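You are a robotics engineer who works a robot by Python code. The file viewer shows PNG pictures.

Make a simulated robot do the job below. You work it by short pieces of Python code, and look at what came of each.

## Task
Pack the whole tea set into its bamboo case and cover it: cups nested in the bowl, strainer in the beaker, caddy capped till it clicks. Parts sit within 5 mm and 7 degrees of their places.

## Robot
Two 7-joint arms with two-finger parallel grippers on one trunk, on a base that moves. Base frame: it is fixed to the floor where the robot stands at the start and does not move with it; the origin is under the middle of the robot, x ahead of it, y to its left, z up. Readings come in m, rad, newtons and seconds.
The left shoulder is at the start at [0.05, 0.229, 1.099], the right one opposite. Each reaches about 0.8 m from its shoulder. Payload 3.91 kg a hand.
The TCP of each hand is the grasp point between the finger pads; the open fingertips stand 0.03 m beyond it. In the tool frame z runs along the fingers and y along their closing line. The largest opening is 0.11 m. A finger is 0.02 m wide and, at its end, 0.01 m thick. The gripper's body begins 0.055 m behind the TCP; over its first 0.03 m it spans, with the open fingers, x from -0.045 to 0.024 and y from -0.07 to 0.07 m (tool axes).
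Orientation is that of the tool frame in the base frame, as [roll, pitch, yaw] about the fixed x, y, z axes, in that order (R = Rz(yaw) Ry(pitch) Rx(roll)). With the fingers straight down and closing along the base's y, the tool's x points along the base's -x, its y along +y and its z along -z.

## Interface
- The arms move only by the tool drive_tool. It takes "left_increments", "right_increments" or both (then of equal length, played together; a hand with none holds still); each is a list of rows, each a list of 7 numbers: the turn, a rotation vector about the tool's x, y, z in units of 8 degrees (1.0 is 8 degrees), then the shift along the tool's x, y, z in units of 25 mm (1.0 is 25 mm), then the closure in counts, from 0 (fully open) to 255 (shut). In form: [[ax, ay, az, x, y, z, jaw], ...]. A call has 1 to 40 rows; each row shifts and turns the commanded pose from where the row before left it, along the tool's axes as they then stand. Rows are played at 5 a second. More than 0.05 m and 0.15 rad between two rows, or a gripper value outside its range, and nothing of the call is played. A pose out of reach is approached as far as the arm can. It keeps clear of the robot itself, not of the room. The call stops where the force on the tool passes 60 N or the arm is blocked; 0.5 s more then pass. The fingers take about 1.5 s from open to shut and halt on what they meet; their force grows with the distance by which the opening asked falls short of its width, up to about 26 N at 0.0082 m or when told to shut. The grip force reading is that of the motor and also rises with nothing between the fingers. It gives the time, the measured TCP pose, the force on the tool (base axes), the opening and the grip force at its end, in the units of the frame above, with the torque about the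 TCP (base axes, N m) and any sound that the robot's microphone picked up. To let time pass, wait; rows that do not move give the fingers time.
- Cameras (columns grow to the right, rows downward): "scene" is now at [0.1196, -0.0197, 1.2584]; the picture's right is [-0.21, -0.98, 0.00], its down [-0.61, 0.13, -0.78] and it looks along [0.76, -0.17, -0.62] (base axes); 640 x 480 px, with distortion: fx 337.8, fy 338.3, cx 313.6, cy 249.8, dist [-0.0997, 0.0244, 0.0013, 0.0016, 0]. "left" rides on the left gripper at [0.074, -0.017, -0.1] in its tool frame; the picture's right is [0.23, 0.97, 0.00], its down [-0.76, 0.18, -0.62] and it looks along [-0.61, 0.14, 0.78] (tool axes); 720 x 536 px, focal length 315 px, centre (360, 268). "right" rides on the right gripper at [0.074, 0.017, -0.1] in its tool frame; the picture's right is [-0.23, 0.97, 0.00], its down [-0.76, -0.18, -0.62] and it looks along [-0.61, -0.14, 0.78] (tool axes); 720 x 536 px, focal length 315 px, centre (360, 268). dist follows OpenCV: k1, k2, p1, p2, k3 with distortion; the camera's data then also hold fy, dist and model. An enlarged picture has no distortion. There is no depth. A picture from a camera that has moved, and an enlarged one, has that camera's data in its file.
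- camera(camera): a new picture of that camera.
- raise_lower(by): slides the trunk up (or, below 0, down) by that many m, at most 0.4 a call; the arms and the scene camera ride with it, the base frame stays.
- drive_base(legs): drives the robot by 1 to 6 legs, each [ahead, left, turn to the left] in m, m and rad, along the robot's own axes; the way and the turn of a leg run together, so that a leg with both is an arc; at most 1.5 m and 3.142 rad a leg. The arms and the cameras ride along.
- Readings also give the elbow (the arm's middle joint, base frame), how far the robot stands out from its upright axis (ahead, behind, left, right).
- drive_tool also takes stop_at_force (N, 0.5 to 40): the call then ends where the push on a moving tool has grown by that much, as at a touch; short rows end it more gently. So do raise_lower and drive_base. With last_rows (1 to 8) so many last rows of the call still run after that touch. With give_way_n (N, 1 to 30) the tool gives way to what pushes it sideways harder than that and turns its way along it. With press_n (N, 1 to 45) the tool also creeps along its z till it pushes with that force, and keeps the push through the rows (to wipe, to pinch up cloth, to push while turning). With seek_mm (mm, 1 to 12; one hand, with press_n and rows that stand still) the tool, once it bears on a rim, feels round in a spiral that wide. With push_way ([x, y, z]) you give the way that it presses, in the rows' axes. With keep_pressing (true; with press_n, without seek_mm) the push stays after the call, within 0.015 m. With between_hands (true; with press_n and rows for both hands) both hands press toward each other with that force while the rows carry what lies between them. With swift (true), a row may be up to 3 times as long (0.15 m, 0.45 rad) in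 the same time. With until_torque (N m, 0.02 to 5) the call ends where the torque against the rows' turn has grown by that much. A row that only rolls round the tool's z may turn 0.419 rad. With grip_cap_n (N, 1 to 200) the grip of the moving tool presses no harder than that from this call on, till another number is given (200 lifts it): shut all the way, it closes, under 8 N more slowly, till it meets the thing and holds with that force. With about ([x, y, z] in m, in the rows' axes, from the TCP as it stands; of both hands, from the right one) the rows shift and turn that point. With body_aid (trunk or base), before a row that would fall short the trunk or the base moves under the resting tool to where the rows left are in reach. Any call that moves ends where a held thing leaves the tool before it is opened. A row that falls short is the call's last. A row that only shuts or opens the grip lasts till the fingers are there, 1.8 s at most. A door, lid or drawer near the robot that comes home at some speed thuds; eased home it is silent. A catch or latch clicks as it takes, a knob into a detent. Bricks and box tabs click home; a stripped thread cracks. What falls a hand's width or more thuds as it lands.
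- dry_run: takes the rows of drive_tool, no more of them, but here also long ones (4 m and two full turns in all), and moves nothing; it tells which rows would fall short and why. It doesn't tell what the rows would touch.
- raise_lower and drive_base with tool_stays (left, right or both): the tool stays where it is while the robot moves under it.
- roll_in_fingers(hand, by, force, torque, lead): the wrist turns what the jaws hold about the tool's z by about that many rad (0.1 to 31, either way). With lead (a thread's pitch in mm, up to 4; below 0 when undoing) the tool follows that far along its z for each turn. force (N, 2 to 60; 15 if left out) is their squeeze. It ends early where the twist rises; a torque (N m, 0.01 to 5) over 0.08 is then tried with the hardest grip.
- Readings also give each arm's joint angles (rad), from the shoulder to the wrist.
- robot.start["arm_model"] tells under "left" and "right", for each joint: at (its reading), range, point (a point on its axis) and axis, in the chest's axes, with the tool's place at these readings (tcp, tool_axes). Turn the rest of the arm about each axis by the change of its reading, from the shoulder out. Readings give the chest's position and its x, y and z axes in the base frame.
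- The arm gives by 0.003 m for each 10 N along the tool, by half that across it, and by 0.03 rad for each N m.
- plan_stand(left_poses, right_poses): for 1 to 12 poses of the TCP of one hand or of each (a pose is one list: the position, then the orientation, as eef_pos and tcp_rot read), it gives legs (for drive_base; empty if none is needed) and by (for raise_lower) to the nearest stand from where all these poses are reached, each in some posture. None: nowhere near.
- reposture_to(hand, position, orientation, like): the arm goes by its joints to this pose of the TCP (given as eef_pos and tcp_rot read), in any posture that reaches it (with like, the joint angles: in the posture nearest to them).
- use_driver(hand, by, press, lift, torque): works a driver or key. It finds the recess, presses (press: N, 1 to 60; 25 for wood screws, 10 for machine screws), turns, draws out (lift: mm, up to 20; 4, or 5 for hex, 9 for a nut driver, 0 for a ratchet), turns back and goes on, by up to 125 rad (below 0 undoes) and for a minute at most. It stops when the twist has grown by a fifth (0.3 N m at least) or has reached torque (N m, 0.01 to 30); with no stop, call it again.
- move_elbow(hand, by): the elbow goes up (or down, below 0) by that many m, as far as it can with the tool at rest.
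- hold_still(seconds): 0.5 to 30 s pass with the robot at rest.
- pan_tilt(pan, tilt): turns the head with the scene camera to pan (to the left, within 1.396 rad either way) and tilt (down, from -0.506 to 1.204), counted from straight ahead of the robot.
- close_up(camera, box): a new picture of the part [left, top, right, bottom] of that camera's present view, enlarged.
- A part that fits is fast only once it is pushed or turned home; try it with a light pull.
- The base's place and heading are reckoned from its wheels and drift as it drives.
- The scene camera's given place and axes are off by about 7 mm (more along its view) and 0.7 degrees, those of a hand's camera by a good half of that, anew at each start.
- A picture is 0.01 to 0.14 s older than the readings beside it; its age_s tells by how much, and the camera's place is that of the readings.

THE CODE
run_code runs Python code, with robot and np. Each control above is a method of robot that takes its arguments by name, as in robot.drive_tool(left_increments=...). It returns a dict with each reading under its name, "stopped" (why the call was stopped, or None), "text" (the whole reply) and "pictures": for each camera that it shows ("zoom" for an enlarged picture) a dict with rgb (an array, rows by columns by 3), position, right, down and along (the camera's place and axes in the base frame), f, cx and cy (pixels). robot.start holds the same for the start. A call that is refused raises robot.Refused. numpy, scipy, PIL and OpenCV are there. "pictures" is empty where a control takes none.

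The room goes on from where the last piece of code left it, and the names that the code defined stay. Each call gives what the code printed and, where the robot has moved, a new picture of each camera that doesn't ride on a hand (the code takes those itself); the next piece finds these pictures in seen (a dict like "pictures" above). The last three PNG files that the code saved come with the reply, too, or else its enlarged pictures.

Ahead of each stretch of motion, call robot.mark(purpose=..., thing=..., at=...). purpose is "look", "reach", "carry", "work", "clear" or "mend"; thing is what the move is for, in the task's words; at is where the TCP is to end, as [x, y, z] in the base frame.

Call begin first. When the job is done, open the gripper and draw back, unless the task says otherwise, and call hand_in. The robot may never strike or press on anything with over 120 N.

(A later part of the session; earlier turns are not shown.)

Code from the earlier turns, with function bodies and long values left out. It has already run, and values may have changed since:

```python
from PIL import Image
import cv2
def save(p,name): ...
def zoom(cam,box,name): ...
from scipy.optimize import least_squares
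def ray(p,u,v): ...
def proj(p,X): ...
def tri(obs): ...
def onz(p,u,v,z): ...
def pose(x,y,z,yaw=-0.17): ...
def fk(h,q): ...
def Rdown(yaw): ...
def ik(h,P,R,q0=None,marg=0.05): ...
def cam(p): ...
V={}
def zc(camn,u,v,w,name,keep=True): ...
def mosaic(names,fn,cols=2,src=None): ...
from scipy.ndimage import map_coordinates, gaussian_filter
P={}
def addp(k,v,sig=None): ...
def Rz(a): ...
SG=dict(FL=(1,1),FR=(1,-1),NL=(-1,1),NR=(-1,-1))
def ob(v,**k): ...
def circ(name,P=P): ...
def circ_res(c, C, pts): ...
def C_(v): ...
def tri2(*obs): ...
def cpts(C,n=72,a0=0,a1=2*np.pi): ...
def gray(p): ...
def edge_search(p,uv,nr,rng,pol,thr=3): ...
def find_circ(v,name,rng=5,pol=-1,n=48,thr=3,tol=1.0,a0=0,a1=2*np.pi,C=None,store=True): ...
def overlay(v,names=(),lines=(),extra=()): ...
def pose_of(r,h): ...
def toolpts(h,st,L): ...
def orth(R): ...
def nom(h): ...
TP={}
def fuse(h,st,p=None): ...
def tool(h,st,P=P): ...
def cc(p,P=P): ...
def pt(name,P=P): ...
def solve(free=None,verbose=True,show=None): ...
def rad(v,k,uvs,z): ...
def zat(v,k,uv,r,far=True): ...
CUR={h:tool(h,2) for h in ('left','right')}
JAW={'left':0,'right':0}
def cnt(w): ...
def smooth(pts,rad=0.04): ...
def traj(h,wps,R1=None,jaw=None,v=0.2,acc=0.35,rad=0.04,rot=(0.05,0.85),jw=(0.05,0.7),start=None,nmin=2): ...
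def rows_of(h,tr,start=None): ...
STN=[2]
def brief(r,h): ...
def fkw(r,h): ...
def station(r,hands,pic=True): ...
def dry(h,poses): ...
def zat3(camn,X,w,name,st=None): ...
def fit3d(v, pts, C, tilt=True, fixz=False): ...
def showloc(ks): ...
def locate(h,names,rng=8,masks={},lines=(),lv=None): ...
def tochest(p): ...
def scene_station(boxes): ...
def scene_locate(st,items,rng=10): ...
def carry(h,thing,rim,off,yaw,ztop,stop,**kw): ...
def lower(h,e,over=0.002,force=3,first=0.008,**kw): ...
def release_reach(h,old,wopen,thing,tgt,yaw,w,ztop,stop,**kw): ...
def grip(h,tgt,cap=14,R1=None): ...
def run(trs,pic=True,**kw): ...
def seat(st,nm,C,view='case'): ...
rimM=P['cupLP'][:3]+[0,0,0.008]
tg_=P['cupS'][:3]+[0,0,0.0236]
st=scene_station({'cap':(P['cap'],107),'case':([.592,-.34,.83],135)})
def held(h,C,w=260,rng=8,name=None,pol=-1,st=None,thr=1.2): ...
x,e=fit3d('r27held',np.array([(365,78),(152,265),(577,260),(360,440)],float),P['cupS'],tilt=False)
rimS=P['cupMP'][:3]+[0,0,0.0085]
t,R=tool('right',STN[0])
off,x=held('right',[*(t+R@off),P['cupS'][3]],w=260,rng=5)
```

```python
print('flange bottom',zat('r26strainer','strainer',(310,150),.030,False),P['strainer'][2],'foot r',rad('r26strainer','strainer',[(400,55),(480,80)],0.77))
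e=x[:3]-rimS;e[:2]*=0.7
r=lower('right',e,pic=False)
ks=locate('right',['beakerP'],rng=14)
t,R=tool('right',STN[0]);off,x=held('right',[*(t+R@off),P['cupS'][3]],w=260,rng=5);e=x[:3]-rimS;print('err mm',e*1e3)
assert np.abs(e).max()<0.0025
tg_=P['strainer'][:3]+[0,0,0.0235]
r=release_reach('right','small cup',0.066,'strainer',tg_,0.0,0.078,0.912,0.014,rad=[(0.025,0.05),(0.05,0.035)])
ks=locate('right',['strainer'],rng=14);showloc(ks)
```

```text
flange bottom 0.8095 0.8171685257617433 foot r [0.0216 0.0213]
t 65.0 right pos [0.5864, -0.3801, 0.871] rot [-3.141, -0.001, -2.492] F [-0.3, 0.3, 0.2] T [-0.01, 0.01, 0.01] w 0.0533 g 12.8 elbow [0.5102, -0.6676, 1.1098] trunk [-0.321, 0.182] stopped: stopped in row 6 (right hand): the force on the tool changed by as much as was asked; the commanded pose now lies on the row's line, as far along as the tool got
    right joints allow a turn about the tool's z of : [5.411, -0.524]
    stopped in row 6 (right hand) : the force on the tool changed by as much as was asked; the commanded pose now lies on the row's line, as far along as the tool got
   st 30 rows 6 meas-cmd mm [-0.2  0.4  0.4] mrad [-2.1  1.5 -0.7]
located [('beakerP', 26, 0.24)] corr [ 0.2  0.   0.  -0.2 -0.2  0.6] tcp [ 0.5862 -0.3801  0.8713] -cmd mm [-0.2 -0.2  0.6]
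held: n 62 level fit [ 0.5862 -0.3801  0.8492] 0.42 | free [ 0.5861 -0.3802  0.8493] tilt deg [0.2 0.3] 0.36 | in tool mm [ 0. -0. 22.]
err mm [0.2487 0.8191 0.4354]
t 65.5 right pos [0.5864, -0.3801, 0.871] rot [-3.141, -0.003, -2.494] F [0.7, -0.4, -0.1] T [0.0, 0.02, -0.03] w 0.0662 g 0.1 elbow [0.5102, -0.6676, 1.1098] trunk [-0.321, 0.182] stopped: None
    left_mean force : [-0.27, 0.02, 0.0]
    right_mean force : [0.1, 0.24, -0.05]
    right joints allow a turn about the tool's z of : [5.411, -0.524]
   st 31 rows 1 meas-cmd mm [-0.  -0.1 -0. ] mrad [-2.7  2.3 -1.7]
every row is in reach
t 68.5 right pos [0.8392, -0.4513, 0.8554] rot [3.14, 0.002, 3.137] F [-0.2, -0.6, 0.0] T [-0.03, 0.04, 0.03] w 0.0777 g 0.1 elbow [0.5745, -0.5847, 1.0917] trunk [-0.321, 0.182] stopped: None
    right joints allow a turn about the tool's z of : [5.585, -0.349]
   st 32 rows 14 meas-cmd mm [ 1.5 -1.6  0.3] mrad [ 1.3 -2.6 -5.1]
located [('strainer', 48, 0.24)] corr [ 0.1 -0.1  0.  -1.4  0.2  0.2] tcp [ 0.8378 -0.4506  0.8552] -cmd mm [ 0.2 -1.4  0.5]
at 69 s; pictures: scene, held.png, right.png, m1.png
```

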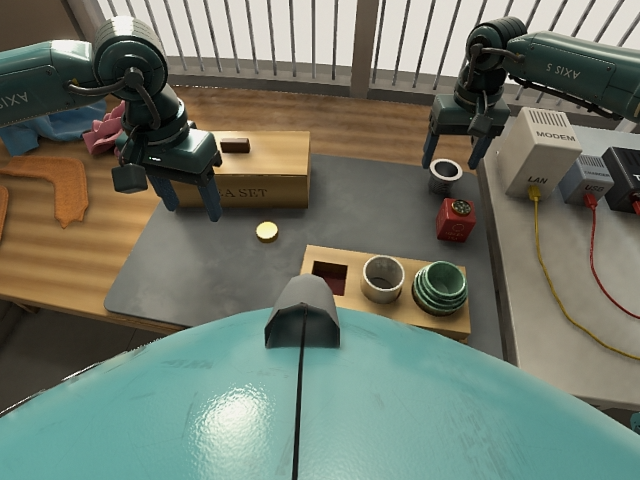

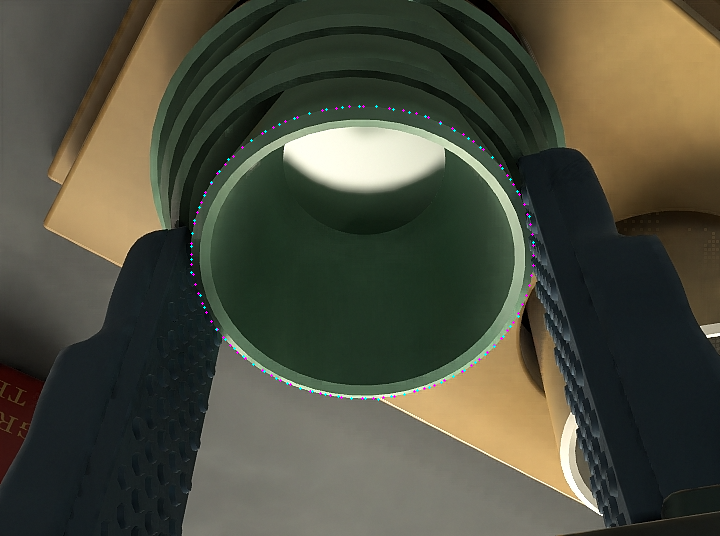

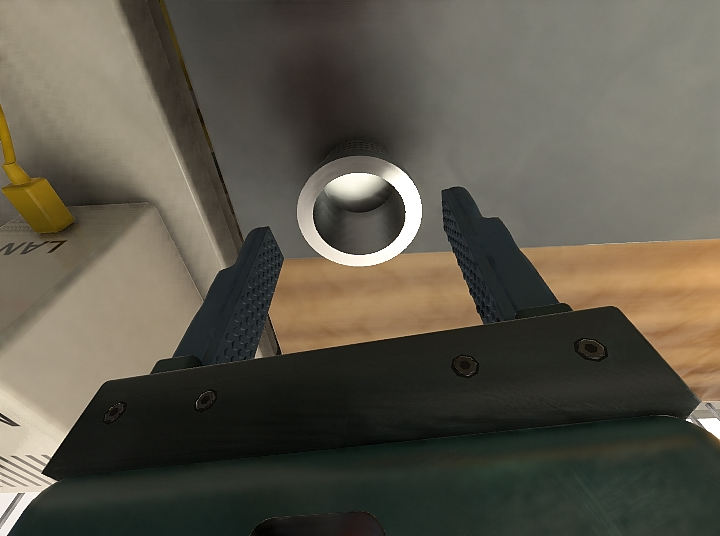

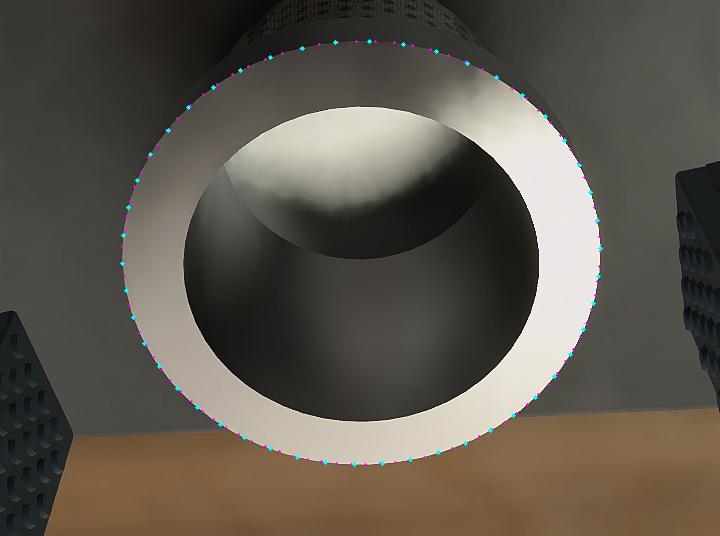

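```python
def grip(h,tgt,cap=14,R1=None,g=0.6):
    CUR[h]=(CUR[h][0]+g*(tool(h,max(s for (hh,s) in TP if hh==h))[0]-CUR[h][0]),CUR[h][1])
    tr=traj(h,[tgt],R1,v=0.06,acc=0.15);tr+=[(tr[-1][0],tr[-1][1],255.)]
    return run({h:tr},grip_cap_n=cap,pic=False)
r=grip('right',tg_)
t,R=tool('right',STN[0]);off,x=held('right',[*(t+R@[0,0,.0235]),.030],w=220,rng=14)
assert abs(off[1])<0.0004 and 0.056<r['right_gripper_width']<0.062
rimT=P['beakerP'][:3]+[0,0,0.008]
r,goal=carry('right','strainer',rimT,off,0.6,0.95,0.044)
ks=locate('right',['beakerP'],rng=12,masks={'beakerP':1.3});showloc(ks)
t,R=tool('right',STN[0]);off,x=held('right',[*(t+R@off),.030],w=300,rng=5);print('err mm',(x[:3]-rimT)*1e3)
```

```text
t 70.9 right pos [0.8384, -0.4485, 0.8412] rot [3.14, 0.001, 3.139] F [0.0, 0.0, 0.1] T [0.03, -0.03, 0.01] w 0.059 g 12.5 elbow [0.5757, -0.588, 1.0848] trunk [-0.321, 0.182] stopped: None
    right joints allow a turn about the tool's z of : [5.585, -0.349]
   st 33 rows 5 meas-cmd mm [0.1 0.5 0.3] mrad [ 1.1 -1.8 -2.8]
held: n 67 level fit [ 0.8379 -0.4487  0.8173] 0.34 | free [ 0.8379 -0.4487  0.8174] tilt deg [-0.2  0.2] 0.29 | in tool mm [-0.2 -0.  23.6]
every row is in reach
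t 74.4 right pos [0.5995, -0.2978, 0.9169] rot [-3.14, 0.0, -2.539] F [0.1, 0.3, -0.3] T [-0.05, 0.0, 0.01] w 0.0589 g 12.5 elbow [0.5708, -0.5946, 1.1384] trunk [-0.321, 0.182] stopped: None
    right joints allow a turn about the tool's z of : [5.236, -0.698]
   st 34 rows 17 meas-cmd mm [-0.8  0.5  0.1] mrad [-0.5 -1.1  2. ]
located [('beakerP', 13, 0.74)] corr [ 0.1 -0.1  0.   0.5  0.6 -0.2] tcp [ 0.599  -0.2974  0.9161] -cmd mm [-0.3  1.1 -0.1]
held: n 56 level fit [ 0.5992 -0.2974  0.8924] 0.36 | free [ 0.5992 -0.2973  0.8924] tilt deg [-0.4 -0.1] 0.28 | in tool mm [-0.2 -0.  23.6]
err mm [-0.2528  1.0477 43.9192]
at 74 s; pictures: scene, right.png, m1.png, held.png
```

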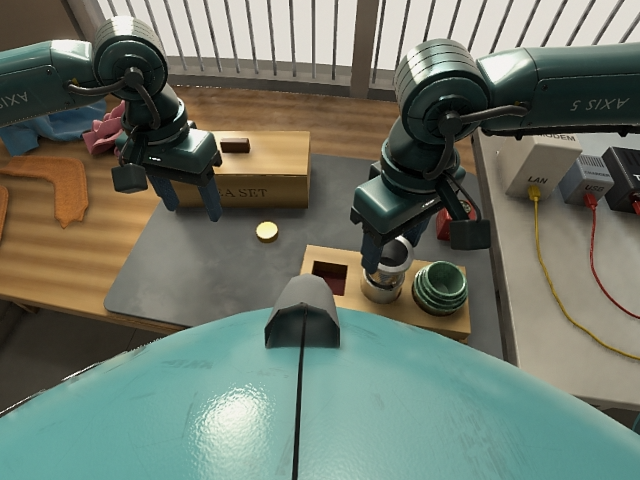

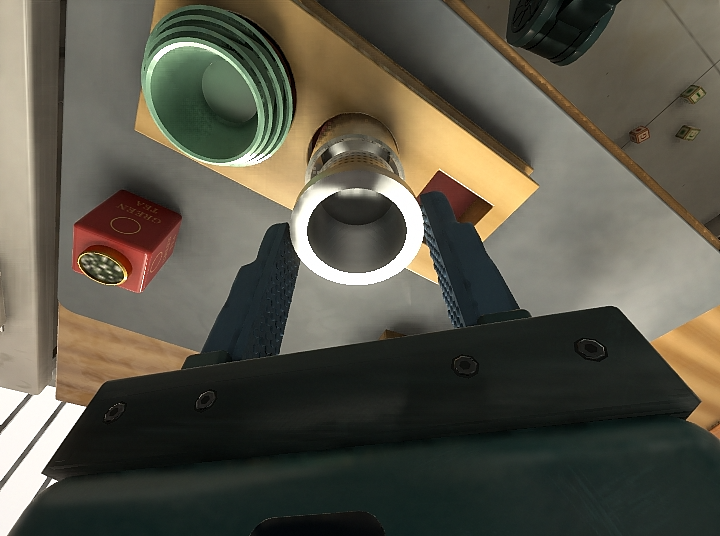

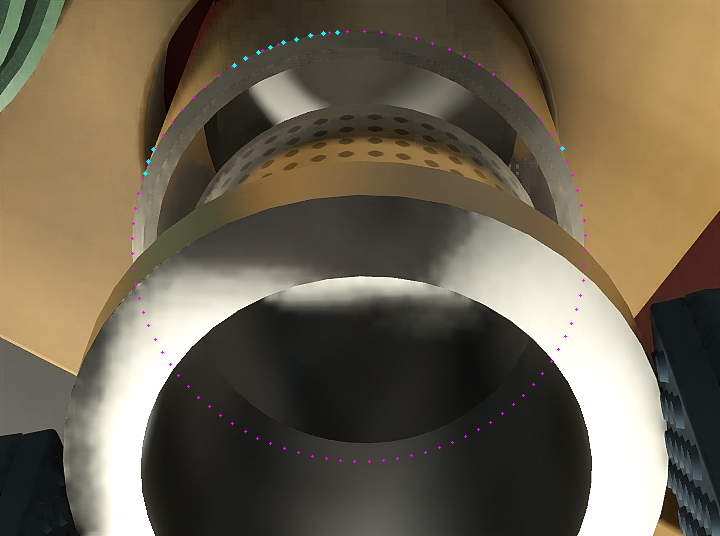

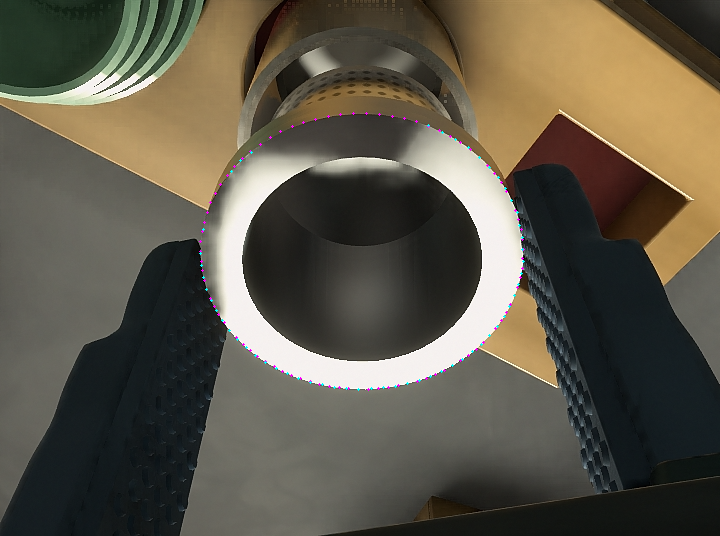

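```python
zat3('right',[.728,-.444,.805],170,'r34caddy')
e=x[:3]-rimT;e[:2]*=0.8
r=lower('right',e,pic=False)
t,R=tool('right',STN[0]);off,x=held('right',[*(t+R@off),.030],w=300,rng=5);print('err mm',(x[:3]-rimT)*1e3)
def red_contour(v,step=6):
    im=gaussian_filter(V[v]['rgb'].astype(float),(1,1,0));m=((im[...,0]-im[...,1])/(im[...,0]+im[...,1]+10)>0.17)&((im[...,1]-im[...,2])/(im[...,0]+5)<0.13)
    cs,_=cv2.findContours(m.astype(np.uint8),cv2.RETR_EXTERNAL,cv2.CHAIN_APPROX_NONE);c=max(cs,key=cv2.contourArea)[::step,0].astype(float)
    H,W=m.shape;return c[(c[:,0]>2)&(c[:,1]>2)&(c[:,0]<W-3)&(c[:,1]<H-3)]
def sil_res(c,pts,ctr,Rb,half,rho):
    R=np.stack([c['right'],c['down'],c['along']],1);d=np.c_[(pts[:,0]-c['cx'])/c['f'],(pts[:,1]-c['cy'])/c['f'],np.ones(len(pts))]@R.T;d/=np.linalg.norm(d,axis=1)[:,None]
    o=Rb.T@(c['position']-ctr);d=d@Rb;h=np.array(half)-rho
    def sdf(t):
        q=np.abs(o+d*t[:,None])-h;return np.linalg.norm(np.maximum(q,0),axis=1)+np.minimum(q.max(1),0)-rho
    t0=-(d@o);lo,hi=t0-.2,t0+.2
    for i in range(45):
        a=lo+.382*(hi-lo);b=hi-.382*(hi-lo);s=sdf(a)<sdf(b);hi=np.where(s,b,hi);lo=np.where(s,lo,a)
    return sdf((lo+hi)/2)
vs=['r26caddy','r13neck','l2caddy','r2caddy','s2caddy','r34caddy'];cs={v:red_contour(v) for v in vs};CC={v:C_(v) for v in vs}
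def f(x): return np.concatenate([sil_res(CC[v],cs[v],np.array([x[0],x[1],0.77+x[5]/2]),Rz(x[2]),[x[3],x[4],x[5]/2],x[6]) for v in vs])*1e3
s=least_squares(f,[.728,-.444,-.16,.025,.025,.057,.003],loss='cauchy',f_scale=.3,x_scale=[.001,.001,.03,.001,.001,.001,.001],diff_step=None)
print(s.x,np.median(np.abs(s.fun)));cad=s.x.copy()
o=find_circ('r26neck','neck',10,-1,store=False);print(o[:2],rad('r26neck','neck',[(141,180),(585,320)],0.8335),'neck body r',rad('r26neck','neck',[(607,290),(520,110)],0.77+cad[5]))
```

```text
t 77.3 right pos [0.6011, -0.2996, 0.873] rot [-3.14, 0.002, -2.539] F [-0.3, 0.2, 0.6] T [-0.03, 0.01, 0.02] w 0.0589 g 12.1 elbow [0.5728, -0.5954, 1.1138] trunk [-0.321, 0.182] stopped: stopped in row 11 (right hand): the force on the tool changed by as much as was asked; the commanded pose now lies on the row's line, as far along as the tool got
    right joints allow a turn about the tool's z of : [5.236, -0.698]
    stopped in row 11 (right hand) : the force on the tool changed by as much as was asked; the commanded pose now lies on the row's line, as far along as the tool got
   st 35 rows 11 meas-cmd mm [1.3 0.  2.9] mrad [-1.  -3.   2.1]
held: n 67 level fit [ 0.6011 -0.2992  0.8497] 0.36 | free [ 0.6011 -0.2992  0.8497] tilt deg [-0.2 -0. ] 0.34 | in tool mm [-0.2 -0.1 23.4]
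err mm [ 1.6302 -0.8458  1.2095]
[ 0.7276 -0.444  -0.1596  0.0249  0.0245  0.0571  0.0033] 0.19113429760905537
(array([ 0.7279, -0.4441,  0.015 ]), 45) [0.0164 0.016 ] neck body r [0.0161 0.0151]
at 77 s; pictures: scene, held.png
```

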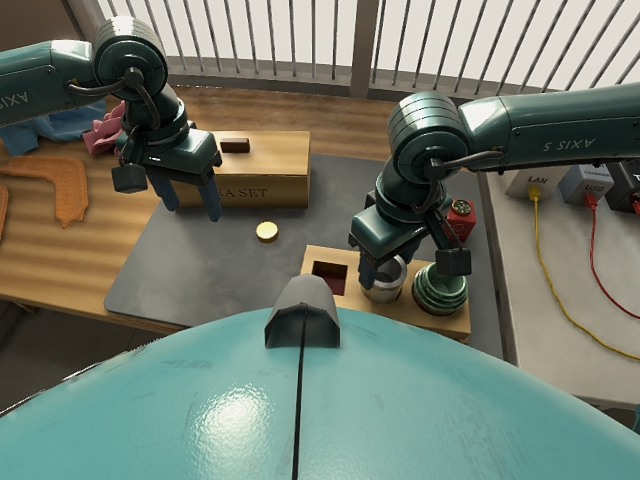

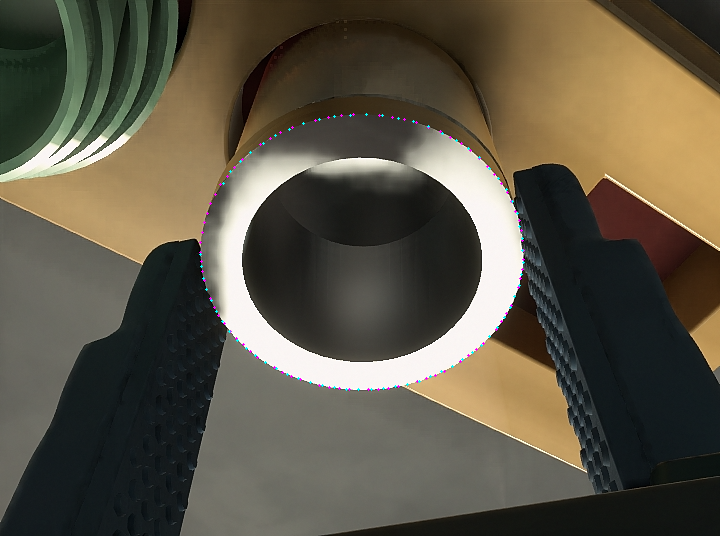

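```python
tg_=np.array([cad[0]+.0002,cad[1],0.835])
r=release_reach('right','strainer',0.071,'caddy',tg_,cad[2],0.072,0.912,0.03,rad=[(0.025,0.05),(0.05,0.03)])
ks=locate('right',['neck'],rng=14);showloc(ks)
```

```text
t 77.9 right pos [0.601, -0.2996, 0.8729] rot [-3.14, 0.002, -2.539] F [-0.3, -0.2, 0.9] T [0.04, 0.0, 0.0] w 0.071 g 0.0 elbow [0.5728, -0.5954, 1.1138] trunk [-0.321, 0.182] stopped: None
    left_mean force : [0.17, -0.23, 0.1]
    right_mean force : [-0.37, -0.02, -0.27]
    right joints allow a turn about the tool's z of : [5.236, -0.698]
   st 36 rows 1 meas-cmd mm [-0.1  0.  -0.1] mrad [-1.  -3.   2.2]
every row is in reach
t 81.4 right pos [0.7273, -0.4433, 0.863] rot [3.142, 0.0, 2.985] F [-0.2, 0.0, -0.3] T [-0.03, 0.0, 0.02] w 0.071 g 0.0 elbow [0.5205, -0.6583, 1.102] trunk [-0.321, 0.182] stopped: None
    right joints allow a turn about the tool's z of : [5.061, -0.873]
   st 37 rows 17 meas-cmd mm [-0.2  1.5 -2.1] mrad [ 0.2 -0.5  1.9]
located [('neck', 48, 0.32)] corr [ 0.  -0.1 -0.  -1.4 -0.1  1.5] tcp [ 0.7262 -0.4426  0.8644] -cmd mm [-1.6  1.5 -0.6]
at 81 s; pictures: scene, right.png, m1.png
```

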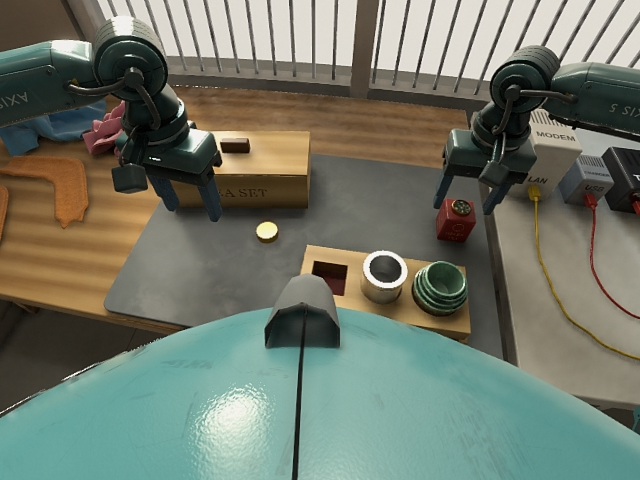

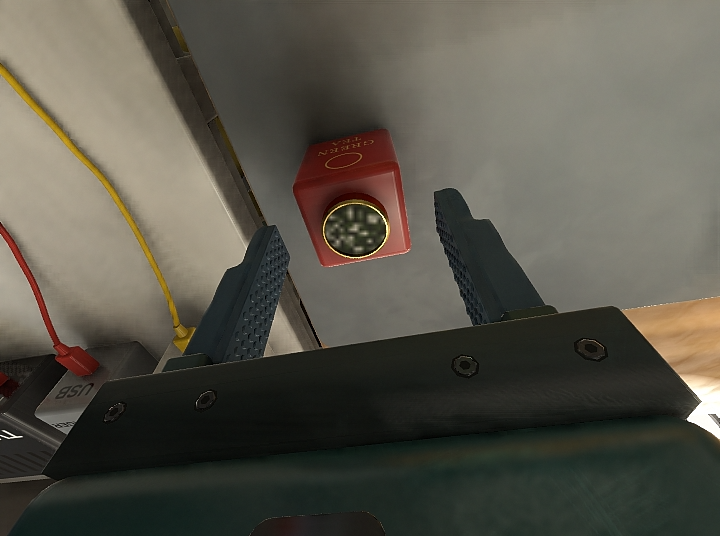

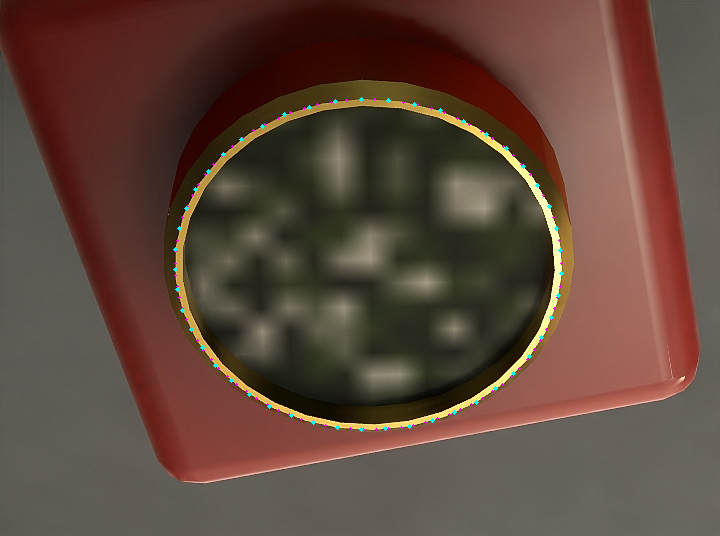

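```python
P['neck'][3]=0.0150
ks=locate('right',['neck'],rng=8)
r=grip('right',tg_,cap=20)
t,R=tool('right',STN[0]);off,x=held('right',[*(t+R@[0,0,0.0]),.015],w=200,rng=14)
assert abs(off[1])<0.0005 and 0.046<r['right_gripper_width']<0.052
sqc=np.mean([pt('sq.'+c) for c in SG],0);print(sqc,P['case'],P['sq'])
rimN=np.array([sqc[0],sqc[1],0.7785+0.065])
r,goal=carry('right','caddy',rimN,off,P['case'][2],0.945,0.031)
```

```text
located [('neck', 48, 0.26)] corr [ 0.  -0.1 -0.  -0.6 -0.4  0.2] tcp [ 0.7269 -0.4429  0.8631] -cmd mm [-0.8  1.2 -1.9]
t 83.7 right pos [0.7269, -0.4447, 0.8357] rot [3.14, 0.0, 2.985] F [0.0, -0.1, -1.0] T [-0.01, 0.04, 0.01] w 0.0496 g 17.5 elbow [0.5217, -0.6577, 1.0926] trunk [-0.321, 0.182] stopped: None
    right joints allow a turn about the tool's z of : [5.061, -0.873]
   st 38 rows 6 meas-cmd mm [ 0.1 -0.4 -0.1] mrad [ 2.1 -0.5  2.1]
held: n 70 level fit [ 0.7289 -0.4446  0.8349] 0.28 | free [ 0.7288 -0.4446  0.835 ] tilt deg [0.  0.2] 0.26 | in tool mm [-0.9  0.  -0.1]
[ 0.6133 -0.2223  0.8034] [ 0.5987 -0.3029 -0.1744  0.8034  0.109   0.2489] [0.0003 0.0819 0.053 ]
every row is in reach
t 87.6 right pos [0.6133, -0.2205, 0.874] rot [-3.14, 0.002, 2.965] F [-0.1, 0.0, -1.9] T [-0.01, -0.01, 0.02] w 0.0495 g 17.4 elbow [0.6071, -0.5155, 1.1242] trunk [-0.321, 0.182] stopped: None
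    right joints allow a turn about the tool's z of : [4.363, -1.571]
   st 39 rows 17 meas-cmd mm [ 0.2  1.9 -0.4] mrad [-1.5 -2.3 -1.7]
at 88 s; pictures: scene, held.png, right.png
```

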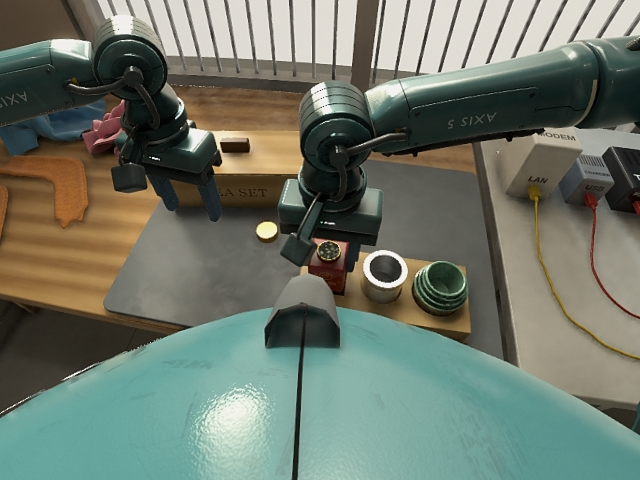

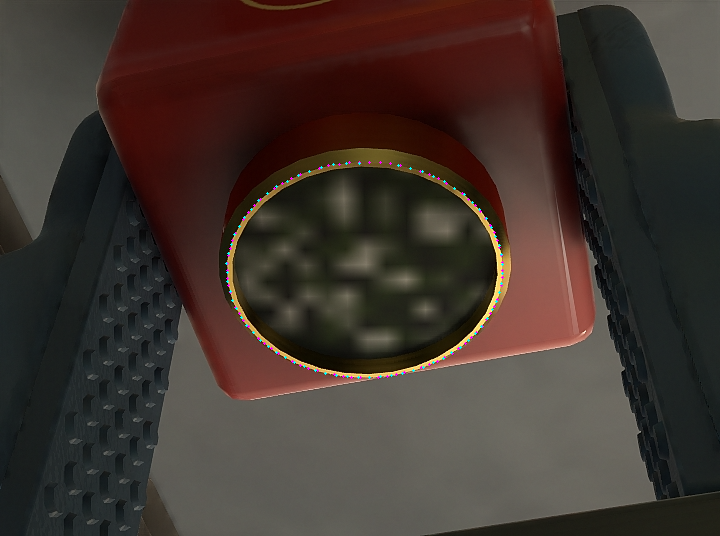

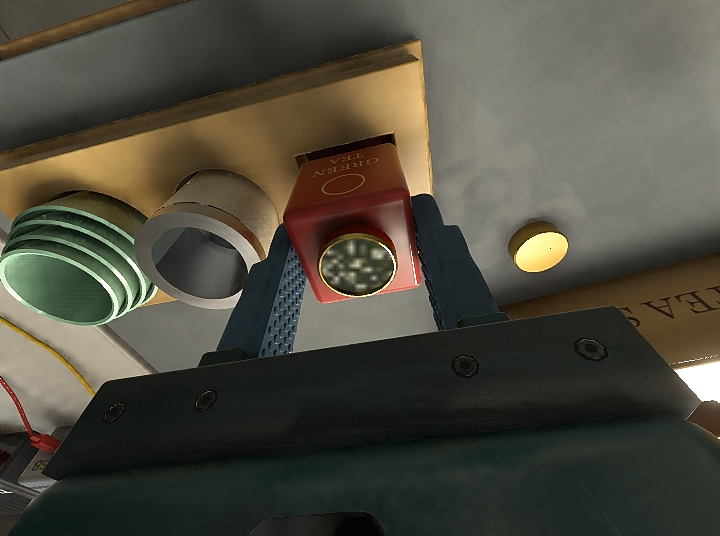

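```python
ks=locate('right',['cap'],rng=14)
t,R=tool('right',39);off,x=held('right',[*(t+R@off),.015],w=200,rng=6);print('err',(x[:3]-rimN)*1e3)
zat3('right',(pt('sq.NL')+pt('sq.NR'))/2,150,'r39sq');zat3('right',pt('case.NL'),150,'r39c')
def boxl(c,R,hx,hy): 
    q=[c+R@np.array([a*hx,b*hy,0]) for a,b in [(1,1),(1,-1),(-1,-1),(-1,1)]];return [(q[i],q[(i+1)%4]) for i in range(4)]
sql=[('sq.NL','sq.NR'),('sq.NL','sq.FL'),('sq.NR','sq.FR'),('sq.FL','sq.FR')];cl=[('case.NL','case.NR'),('case.NL','case.FL'),('case.FR','case.NR'),('case.FR','case.FL')]
O={'a':overlay('r39sq',lines=sql+boxl(t+R@(off+[0,0,.063]),R,.0245,.0245)),'b':overlay('r39c',lines=cl),'c':overlay('r39cap',['cap']),'d':V['r39sq']['rgb']}
mosaic(list(O),'m1.png',src=O)
```

```text
located [('cap', 48, 0.12)] corr [ 0.  -0.2 -0.2  0.3 -0.5  0.5] tcp [ 0.6128 -0.2208  0.8746] -cmd mm [0.4 1.4 0.1]
held: n 72 level fit [ 0.6137 -0.2209  0.8746] 0.33 | free [ 0.6137 -0.2209  0.8746] tilt deg [-0.2  0.1] 0.29 | in tool mm [-0.9  0.  -0.1]
err [ 0.4489  1.3583 31.1377]
at 88 s; pictures: held.png, m1.png
```

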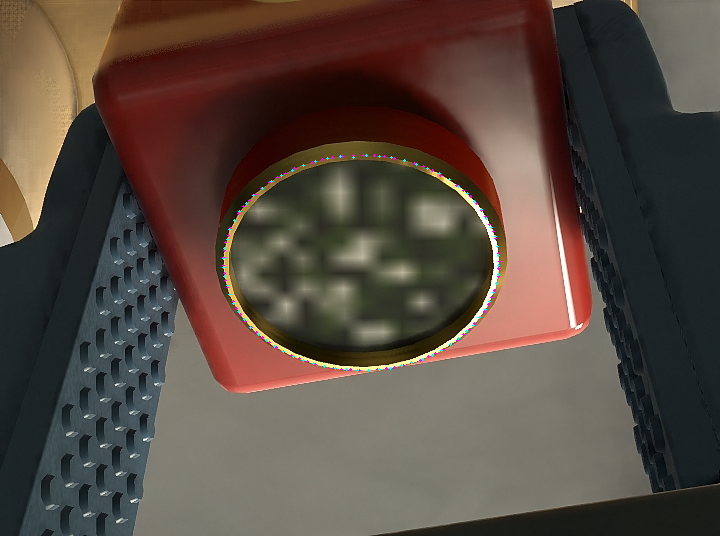

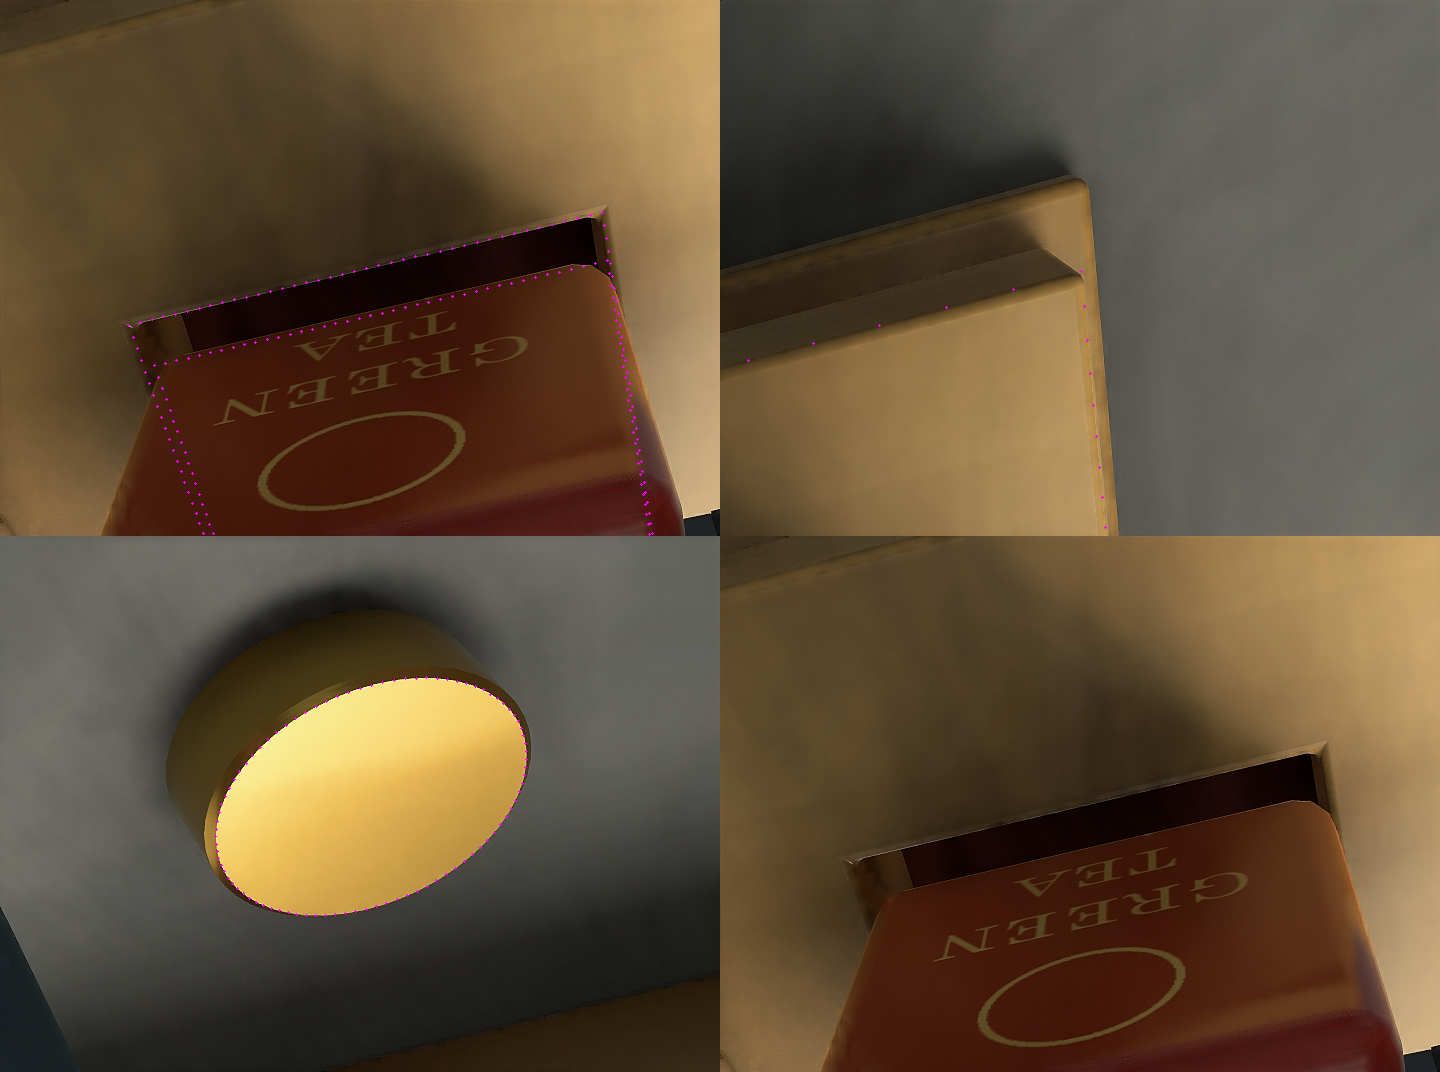

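```python
e=x[:3]-rimN;e[:2]*=0.8
r=lower('right',e,first=0.004,force=4,pic=True)
ks=locate('right',['cap'],rng=14)
t,R=tool('right',STN[0]);off,x=held('right',[*(t+R@off),.015],w=200,rng=8);print('err',(x[:3]-rimN)*1e3)
```

```text
t 90.0 right pos [0.6122, -0.2226, 0.8438] rot [-3.14, 0.002, 2.965] F [-0.1, -0.4, -0.2] T [0.0, 0.04, 0.01] w 0.0495 g 17.5 elbow [0.6096, -0.5151, 1.1067] trunk [-0.32, 0.183] stopped: stopped in row 8 (right hand): the force on the tool changed by as much as was asked; the commanded pose now lies on the row's line, as far along as the tool got
    right joints allow a turn about the tool's z of : [4.363, -1.571]
    stopped in row 8 (right hand) : the force on the tool changed by as much as was asked; the commanded pose now lies on the row's line, as far along as the tool got
   st 40 rows 8 meas-cmd mm [0.2 0.7 2.2] mrad [-1.1 -1.9 -1.2]
located [('cap', 48, 0.14)] corr [ 0.  -0.   0.2 -0.6  0.4 -0.1] tcp [ 0.6116 -0.2221  0.8435] -cmd mm [-0.6  0.4 -0.1]
held: n 72 level fit [ 0.6125 -0.2223  0.8435] 0.24 | free [ 0.6125 -0.2223  0.8436] tilt deg [-0.2  0.1] 0.2 | in tool mm [-0.9  0.  -0.1]
err [-0.7496 -0.0098  0.0507]
at 90 s; pictures: scene, right.png, held.png
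```

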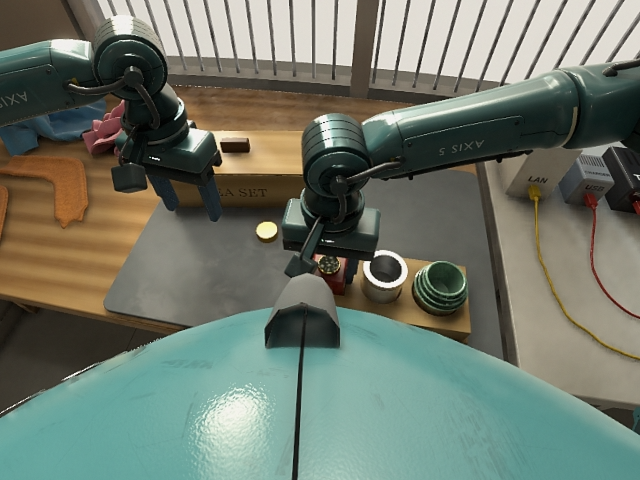

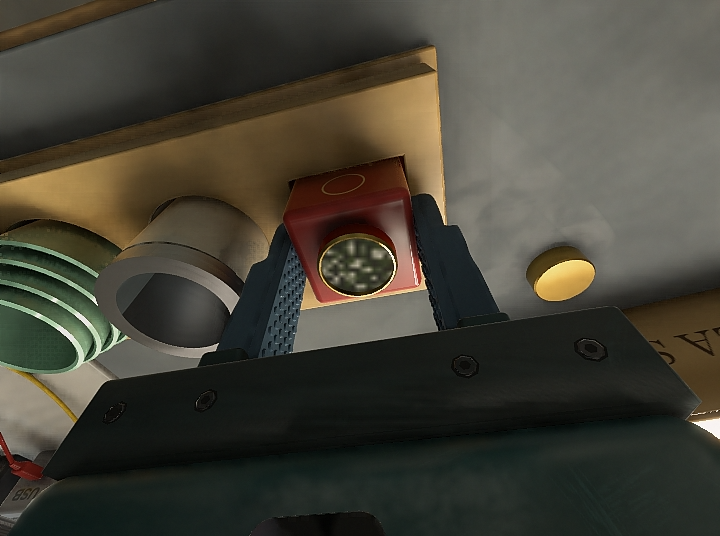

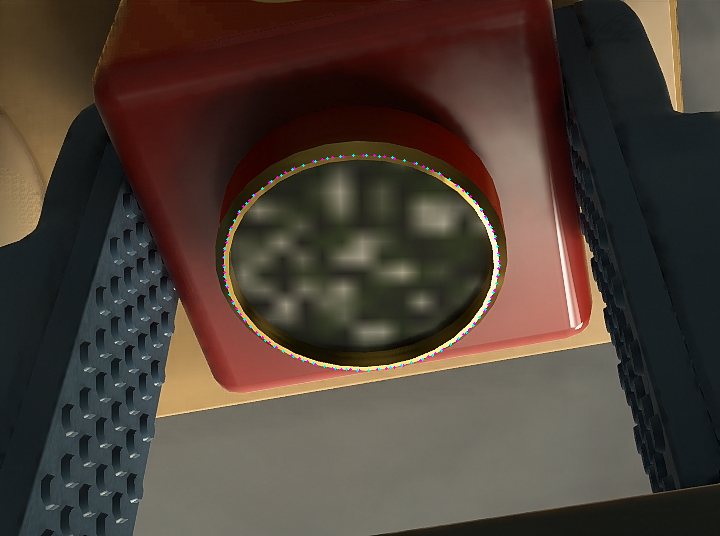

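```python
addp('neckP',[*x[:3],0.015])
p0,R0_=CUR['right'];park=[0.61,-0.57,0.97]
robot.mark(purpose='clear',thing='caddy',at=park)
r=run({'right':[(p0,R0_,cnt(0.061))]},pic=False)
trR=traj('right',[[p0[0],p0[1],0.93],park],Rdown(0.4),rad=[(0.035,0.07)],rot=(0.25,0.9),acc=0.3)
tg_=np.array([*P['cap'][:2],0.803])
robot.mark(purpose='reach',thing='cap',at=tg_.tolist())
trL=[(*CUR['left'],JAW['left'])]*6+traj('left',[[tg_[0],tg_[1],0.87],tg_+[0,0,0.016]],Rdown(-0.035),jaw=cnt(0.058),rad=[(0.07,0.035)],acc=0.25,rot=(0.05,0.6))
trL+=[trL[-1]];N=max(len(trL),len(trR));trL+=[trL[-1]]*(N-len(trL));trR+=[trR[-1]]*(N-len(trR))
tx=robot.dry_run(left_increments=rows_of('left',trL),right_increments=rows_of('right',trR))['text'];print(tx);assert 'every row' in tx
r=run({'left':trL,'right':trR})
ks=locate('left',['cap'],rng=14);showloc(ks)
```

```text
t 90.5 right pos [0.6122, -0.2225, 0.8438] rot [3.141, 0.002, 2.967] F [-0.2, 0.1, 0.1] T [-0.01, 0.0, -0.02] w 0.0611 g 0.0 elbow [0.6096, -0.5151, 1.1067] trunk [-0.32, 0.183] stopped: None
    left_mean force : [0.2, -0.01, -0.02]
    right_mean force : [-0.15, -0.09, -0.18]
    right joints allow a turn about the tool's z of : [4.363, -1.571]
   st 41 rows 1 meas-cmd mm [ 0.   0.1 -0. ] mrad [ 0.  -2.1 -0.1]
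every row is in reach
t 93.8 left pos [0.7217, -0.1189, 0.8192] rot [3.139, 0.003, 3.107] F [-0.6, -0.3, -0.2] T [0.02, -0.02, 0.02] w 0.0578 g 0.1 elbow [0.5939, 0.1512, 1.0587] trunk [-0.32, 0.183] stopped: None
    left joints allow a turn about the tool's z of : [1.047, -5.061]
    right joints allow a turn about the tool's z of : [5.76, 0.0]
   st 42 rows 15 meas-cmd mm [0.5 0.3 0.2] mrad [ 2.  -2.9  0.7]
t 93.8 right pos [0.6086, -0.5704, 0.9687] rot [-3.137, 0.005, -2.746] F [-0.1, -0.1, 0.1] T [0.03, 0.02, 0.0] w 0.0611 g 0.1 elbow [0.3611, -0.7351, 1.1121] trunk [-0.32, 0.183] stopped: None
    left joints allow a turn about the tool's z of : [1.047, -5.061]
    right joints allow a turn about the tool's z of : [5.76, 0.0]
   st 42 rows 15 meas-cmd mm [-0.7  0.1 -1.1] mrad [-2.4 -5.7 -5.4]
located [('cap', 48, 0.15)] corr [ 0.1 -0.  -0.   0.   0.7 -0.4] tcp [ 0.7214 -0.118   0.8187] -cmd mm [ 0.5  1.  -0.3]
at 94 s; pictures: scene, left.png, right.png, m1.png
```

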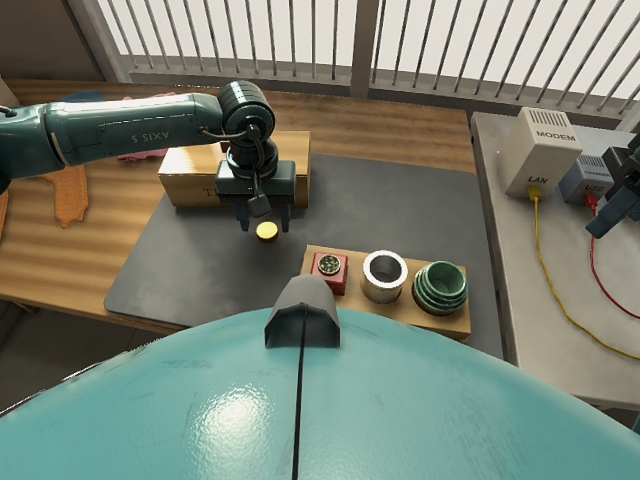

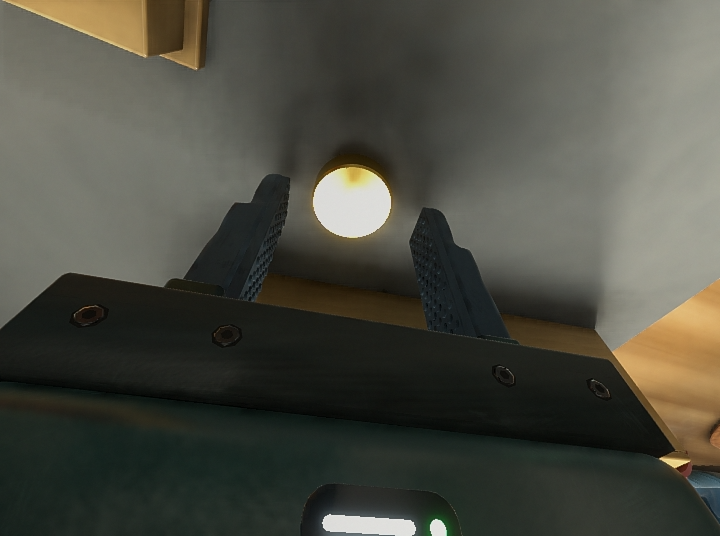

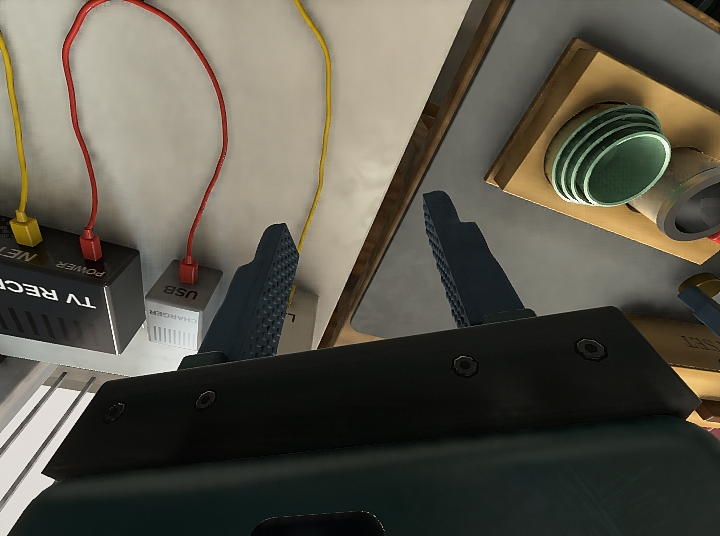

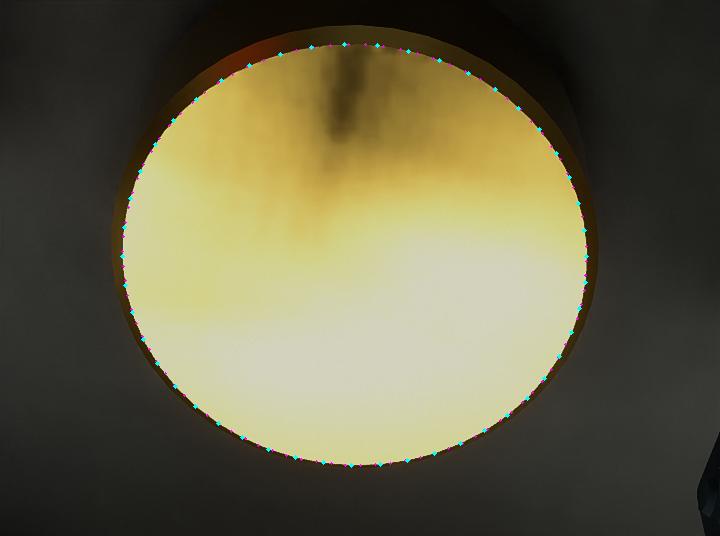

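```python
st=scene_station({'cap':(P['cap'],107),'case':([.592,-.34,.83],135),'cad':(P['neckP'],107)})
scene_locate(st,[('cap','cap'),('cad','neckP')],rng=6)
seat(st,'cupSP',[*rimS,P['cupS'][3]]);seat(st,'strainerP',[0.6005,-0.299,0.8487,.030])
O={'a':overlay('s%dcase'%st,['cupSP','strainerP'],lines=cl),'b':overlay('s%dcad'%st,['neckP'],lines=cl+sql)};mosaic(list(O),'m2.png',src=O)
r=grip('left',tg_,cap=200)
t,R=tool('left',STN[0]);off,x=held('left',[*(t+R@[0,0,0.02]),.018],w=160,rng=14)
assert abs(off[1])<0.0005 and 0.034<r['left_gripper_width']<0.04
capT=P['neckP'][:3]+[0,0,0.013]   # cap's top when its edge just meets the neck's top
r,goal=carry('left','cap',capT,off,-0.035,0.915,0.008,rad=[(0.04,0.035),(0.04,0.02)])
```

```text
scene located [('cap', 48, 0.09), ('neckP', 48, 0.14)] [ 0.2  0.1  0.5 -0.1 -0.1 -0.1]
cupSP 55 [ 0.586  -0.3801  0.8478] [ 0.1 -0.1] 0.19 | fixed z [ 0.5854 -0.3796  0.8489] 0.28
strainerP 72 [ 0.6005 -0.2986  0.8501] [0.  0.1] 0.1 | fixed z [ 0.6013 -0.299   0.8487] 0.32
t 95.6 left pos [0.7203, -0.119, 0.8044] rot [-3.135, 0.003, 3.106] F [0.5, 0.5, -0.2] T [-0.02, 0.02, 0.01] w 0.0371 g 26.1 elbow [0.5908, 0.1519, 1.0487] trunk [-0.32, 0.183] stopped: None
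    left joints allow a turn about the tool's z of : [1.047, -5.061]
   st 44 rows 5 meas-cmd mm [-0.2  0.2  1.2] mrad [-5.2 -2.8 -0.2]
held: n 68 level fit [ 0.721  -0.119   0.7836] 0.21 | free [ 0.7209 -0.119   0.7837] tilt deg [-0.1  0.2] 0.14 | in tool mm [-0.2 -0.1 20.4]
every row is in reach
t 98.5 left pos [0.6128, -0.2217, 0.8867] rot [-3.137, 0.003, 3.106] F [0.0, 0.4, -0.1] T [0.0, 0.0, 0.01] w 0.0371 g 26.0 elbow [0.6178, 0.0805, 1.089] trunk [-0.32, 0.183] stopped: None
    left joints allow a turn about the tool's z of : [1.396, -4.538]
   st 45 rows 13 meas-cmd mm [0.5 0.8 1.4] mrad [-3.8 -2.7 -0.4]
at 99 s; pictures: scene, m2.png, held.png, left.png
```

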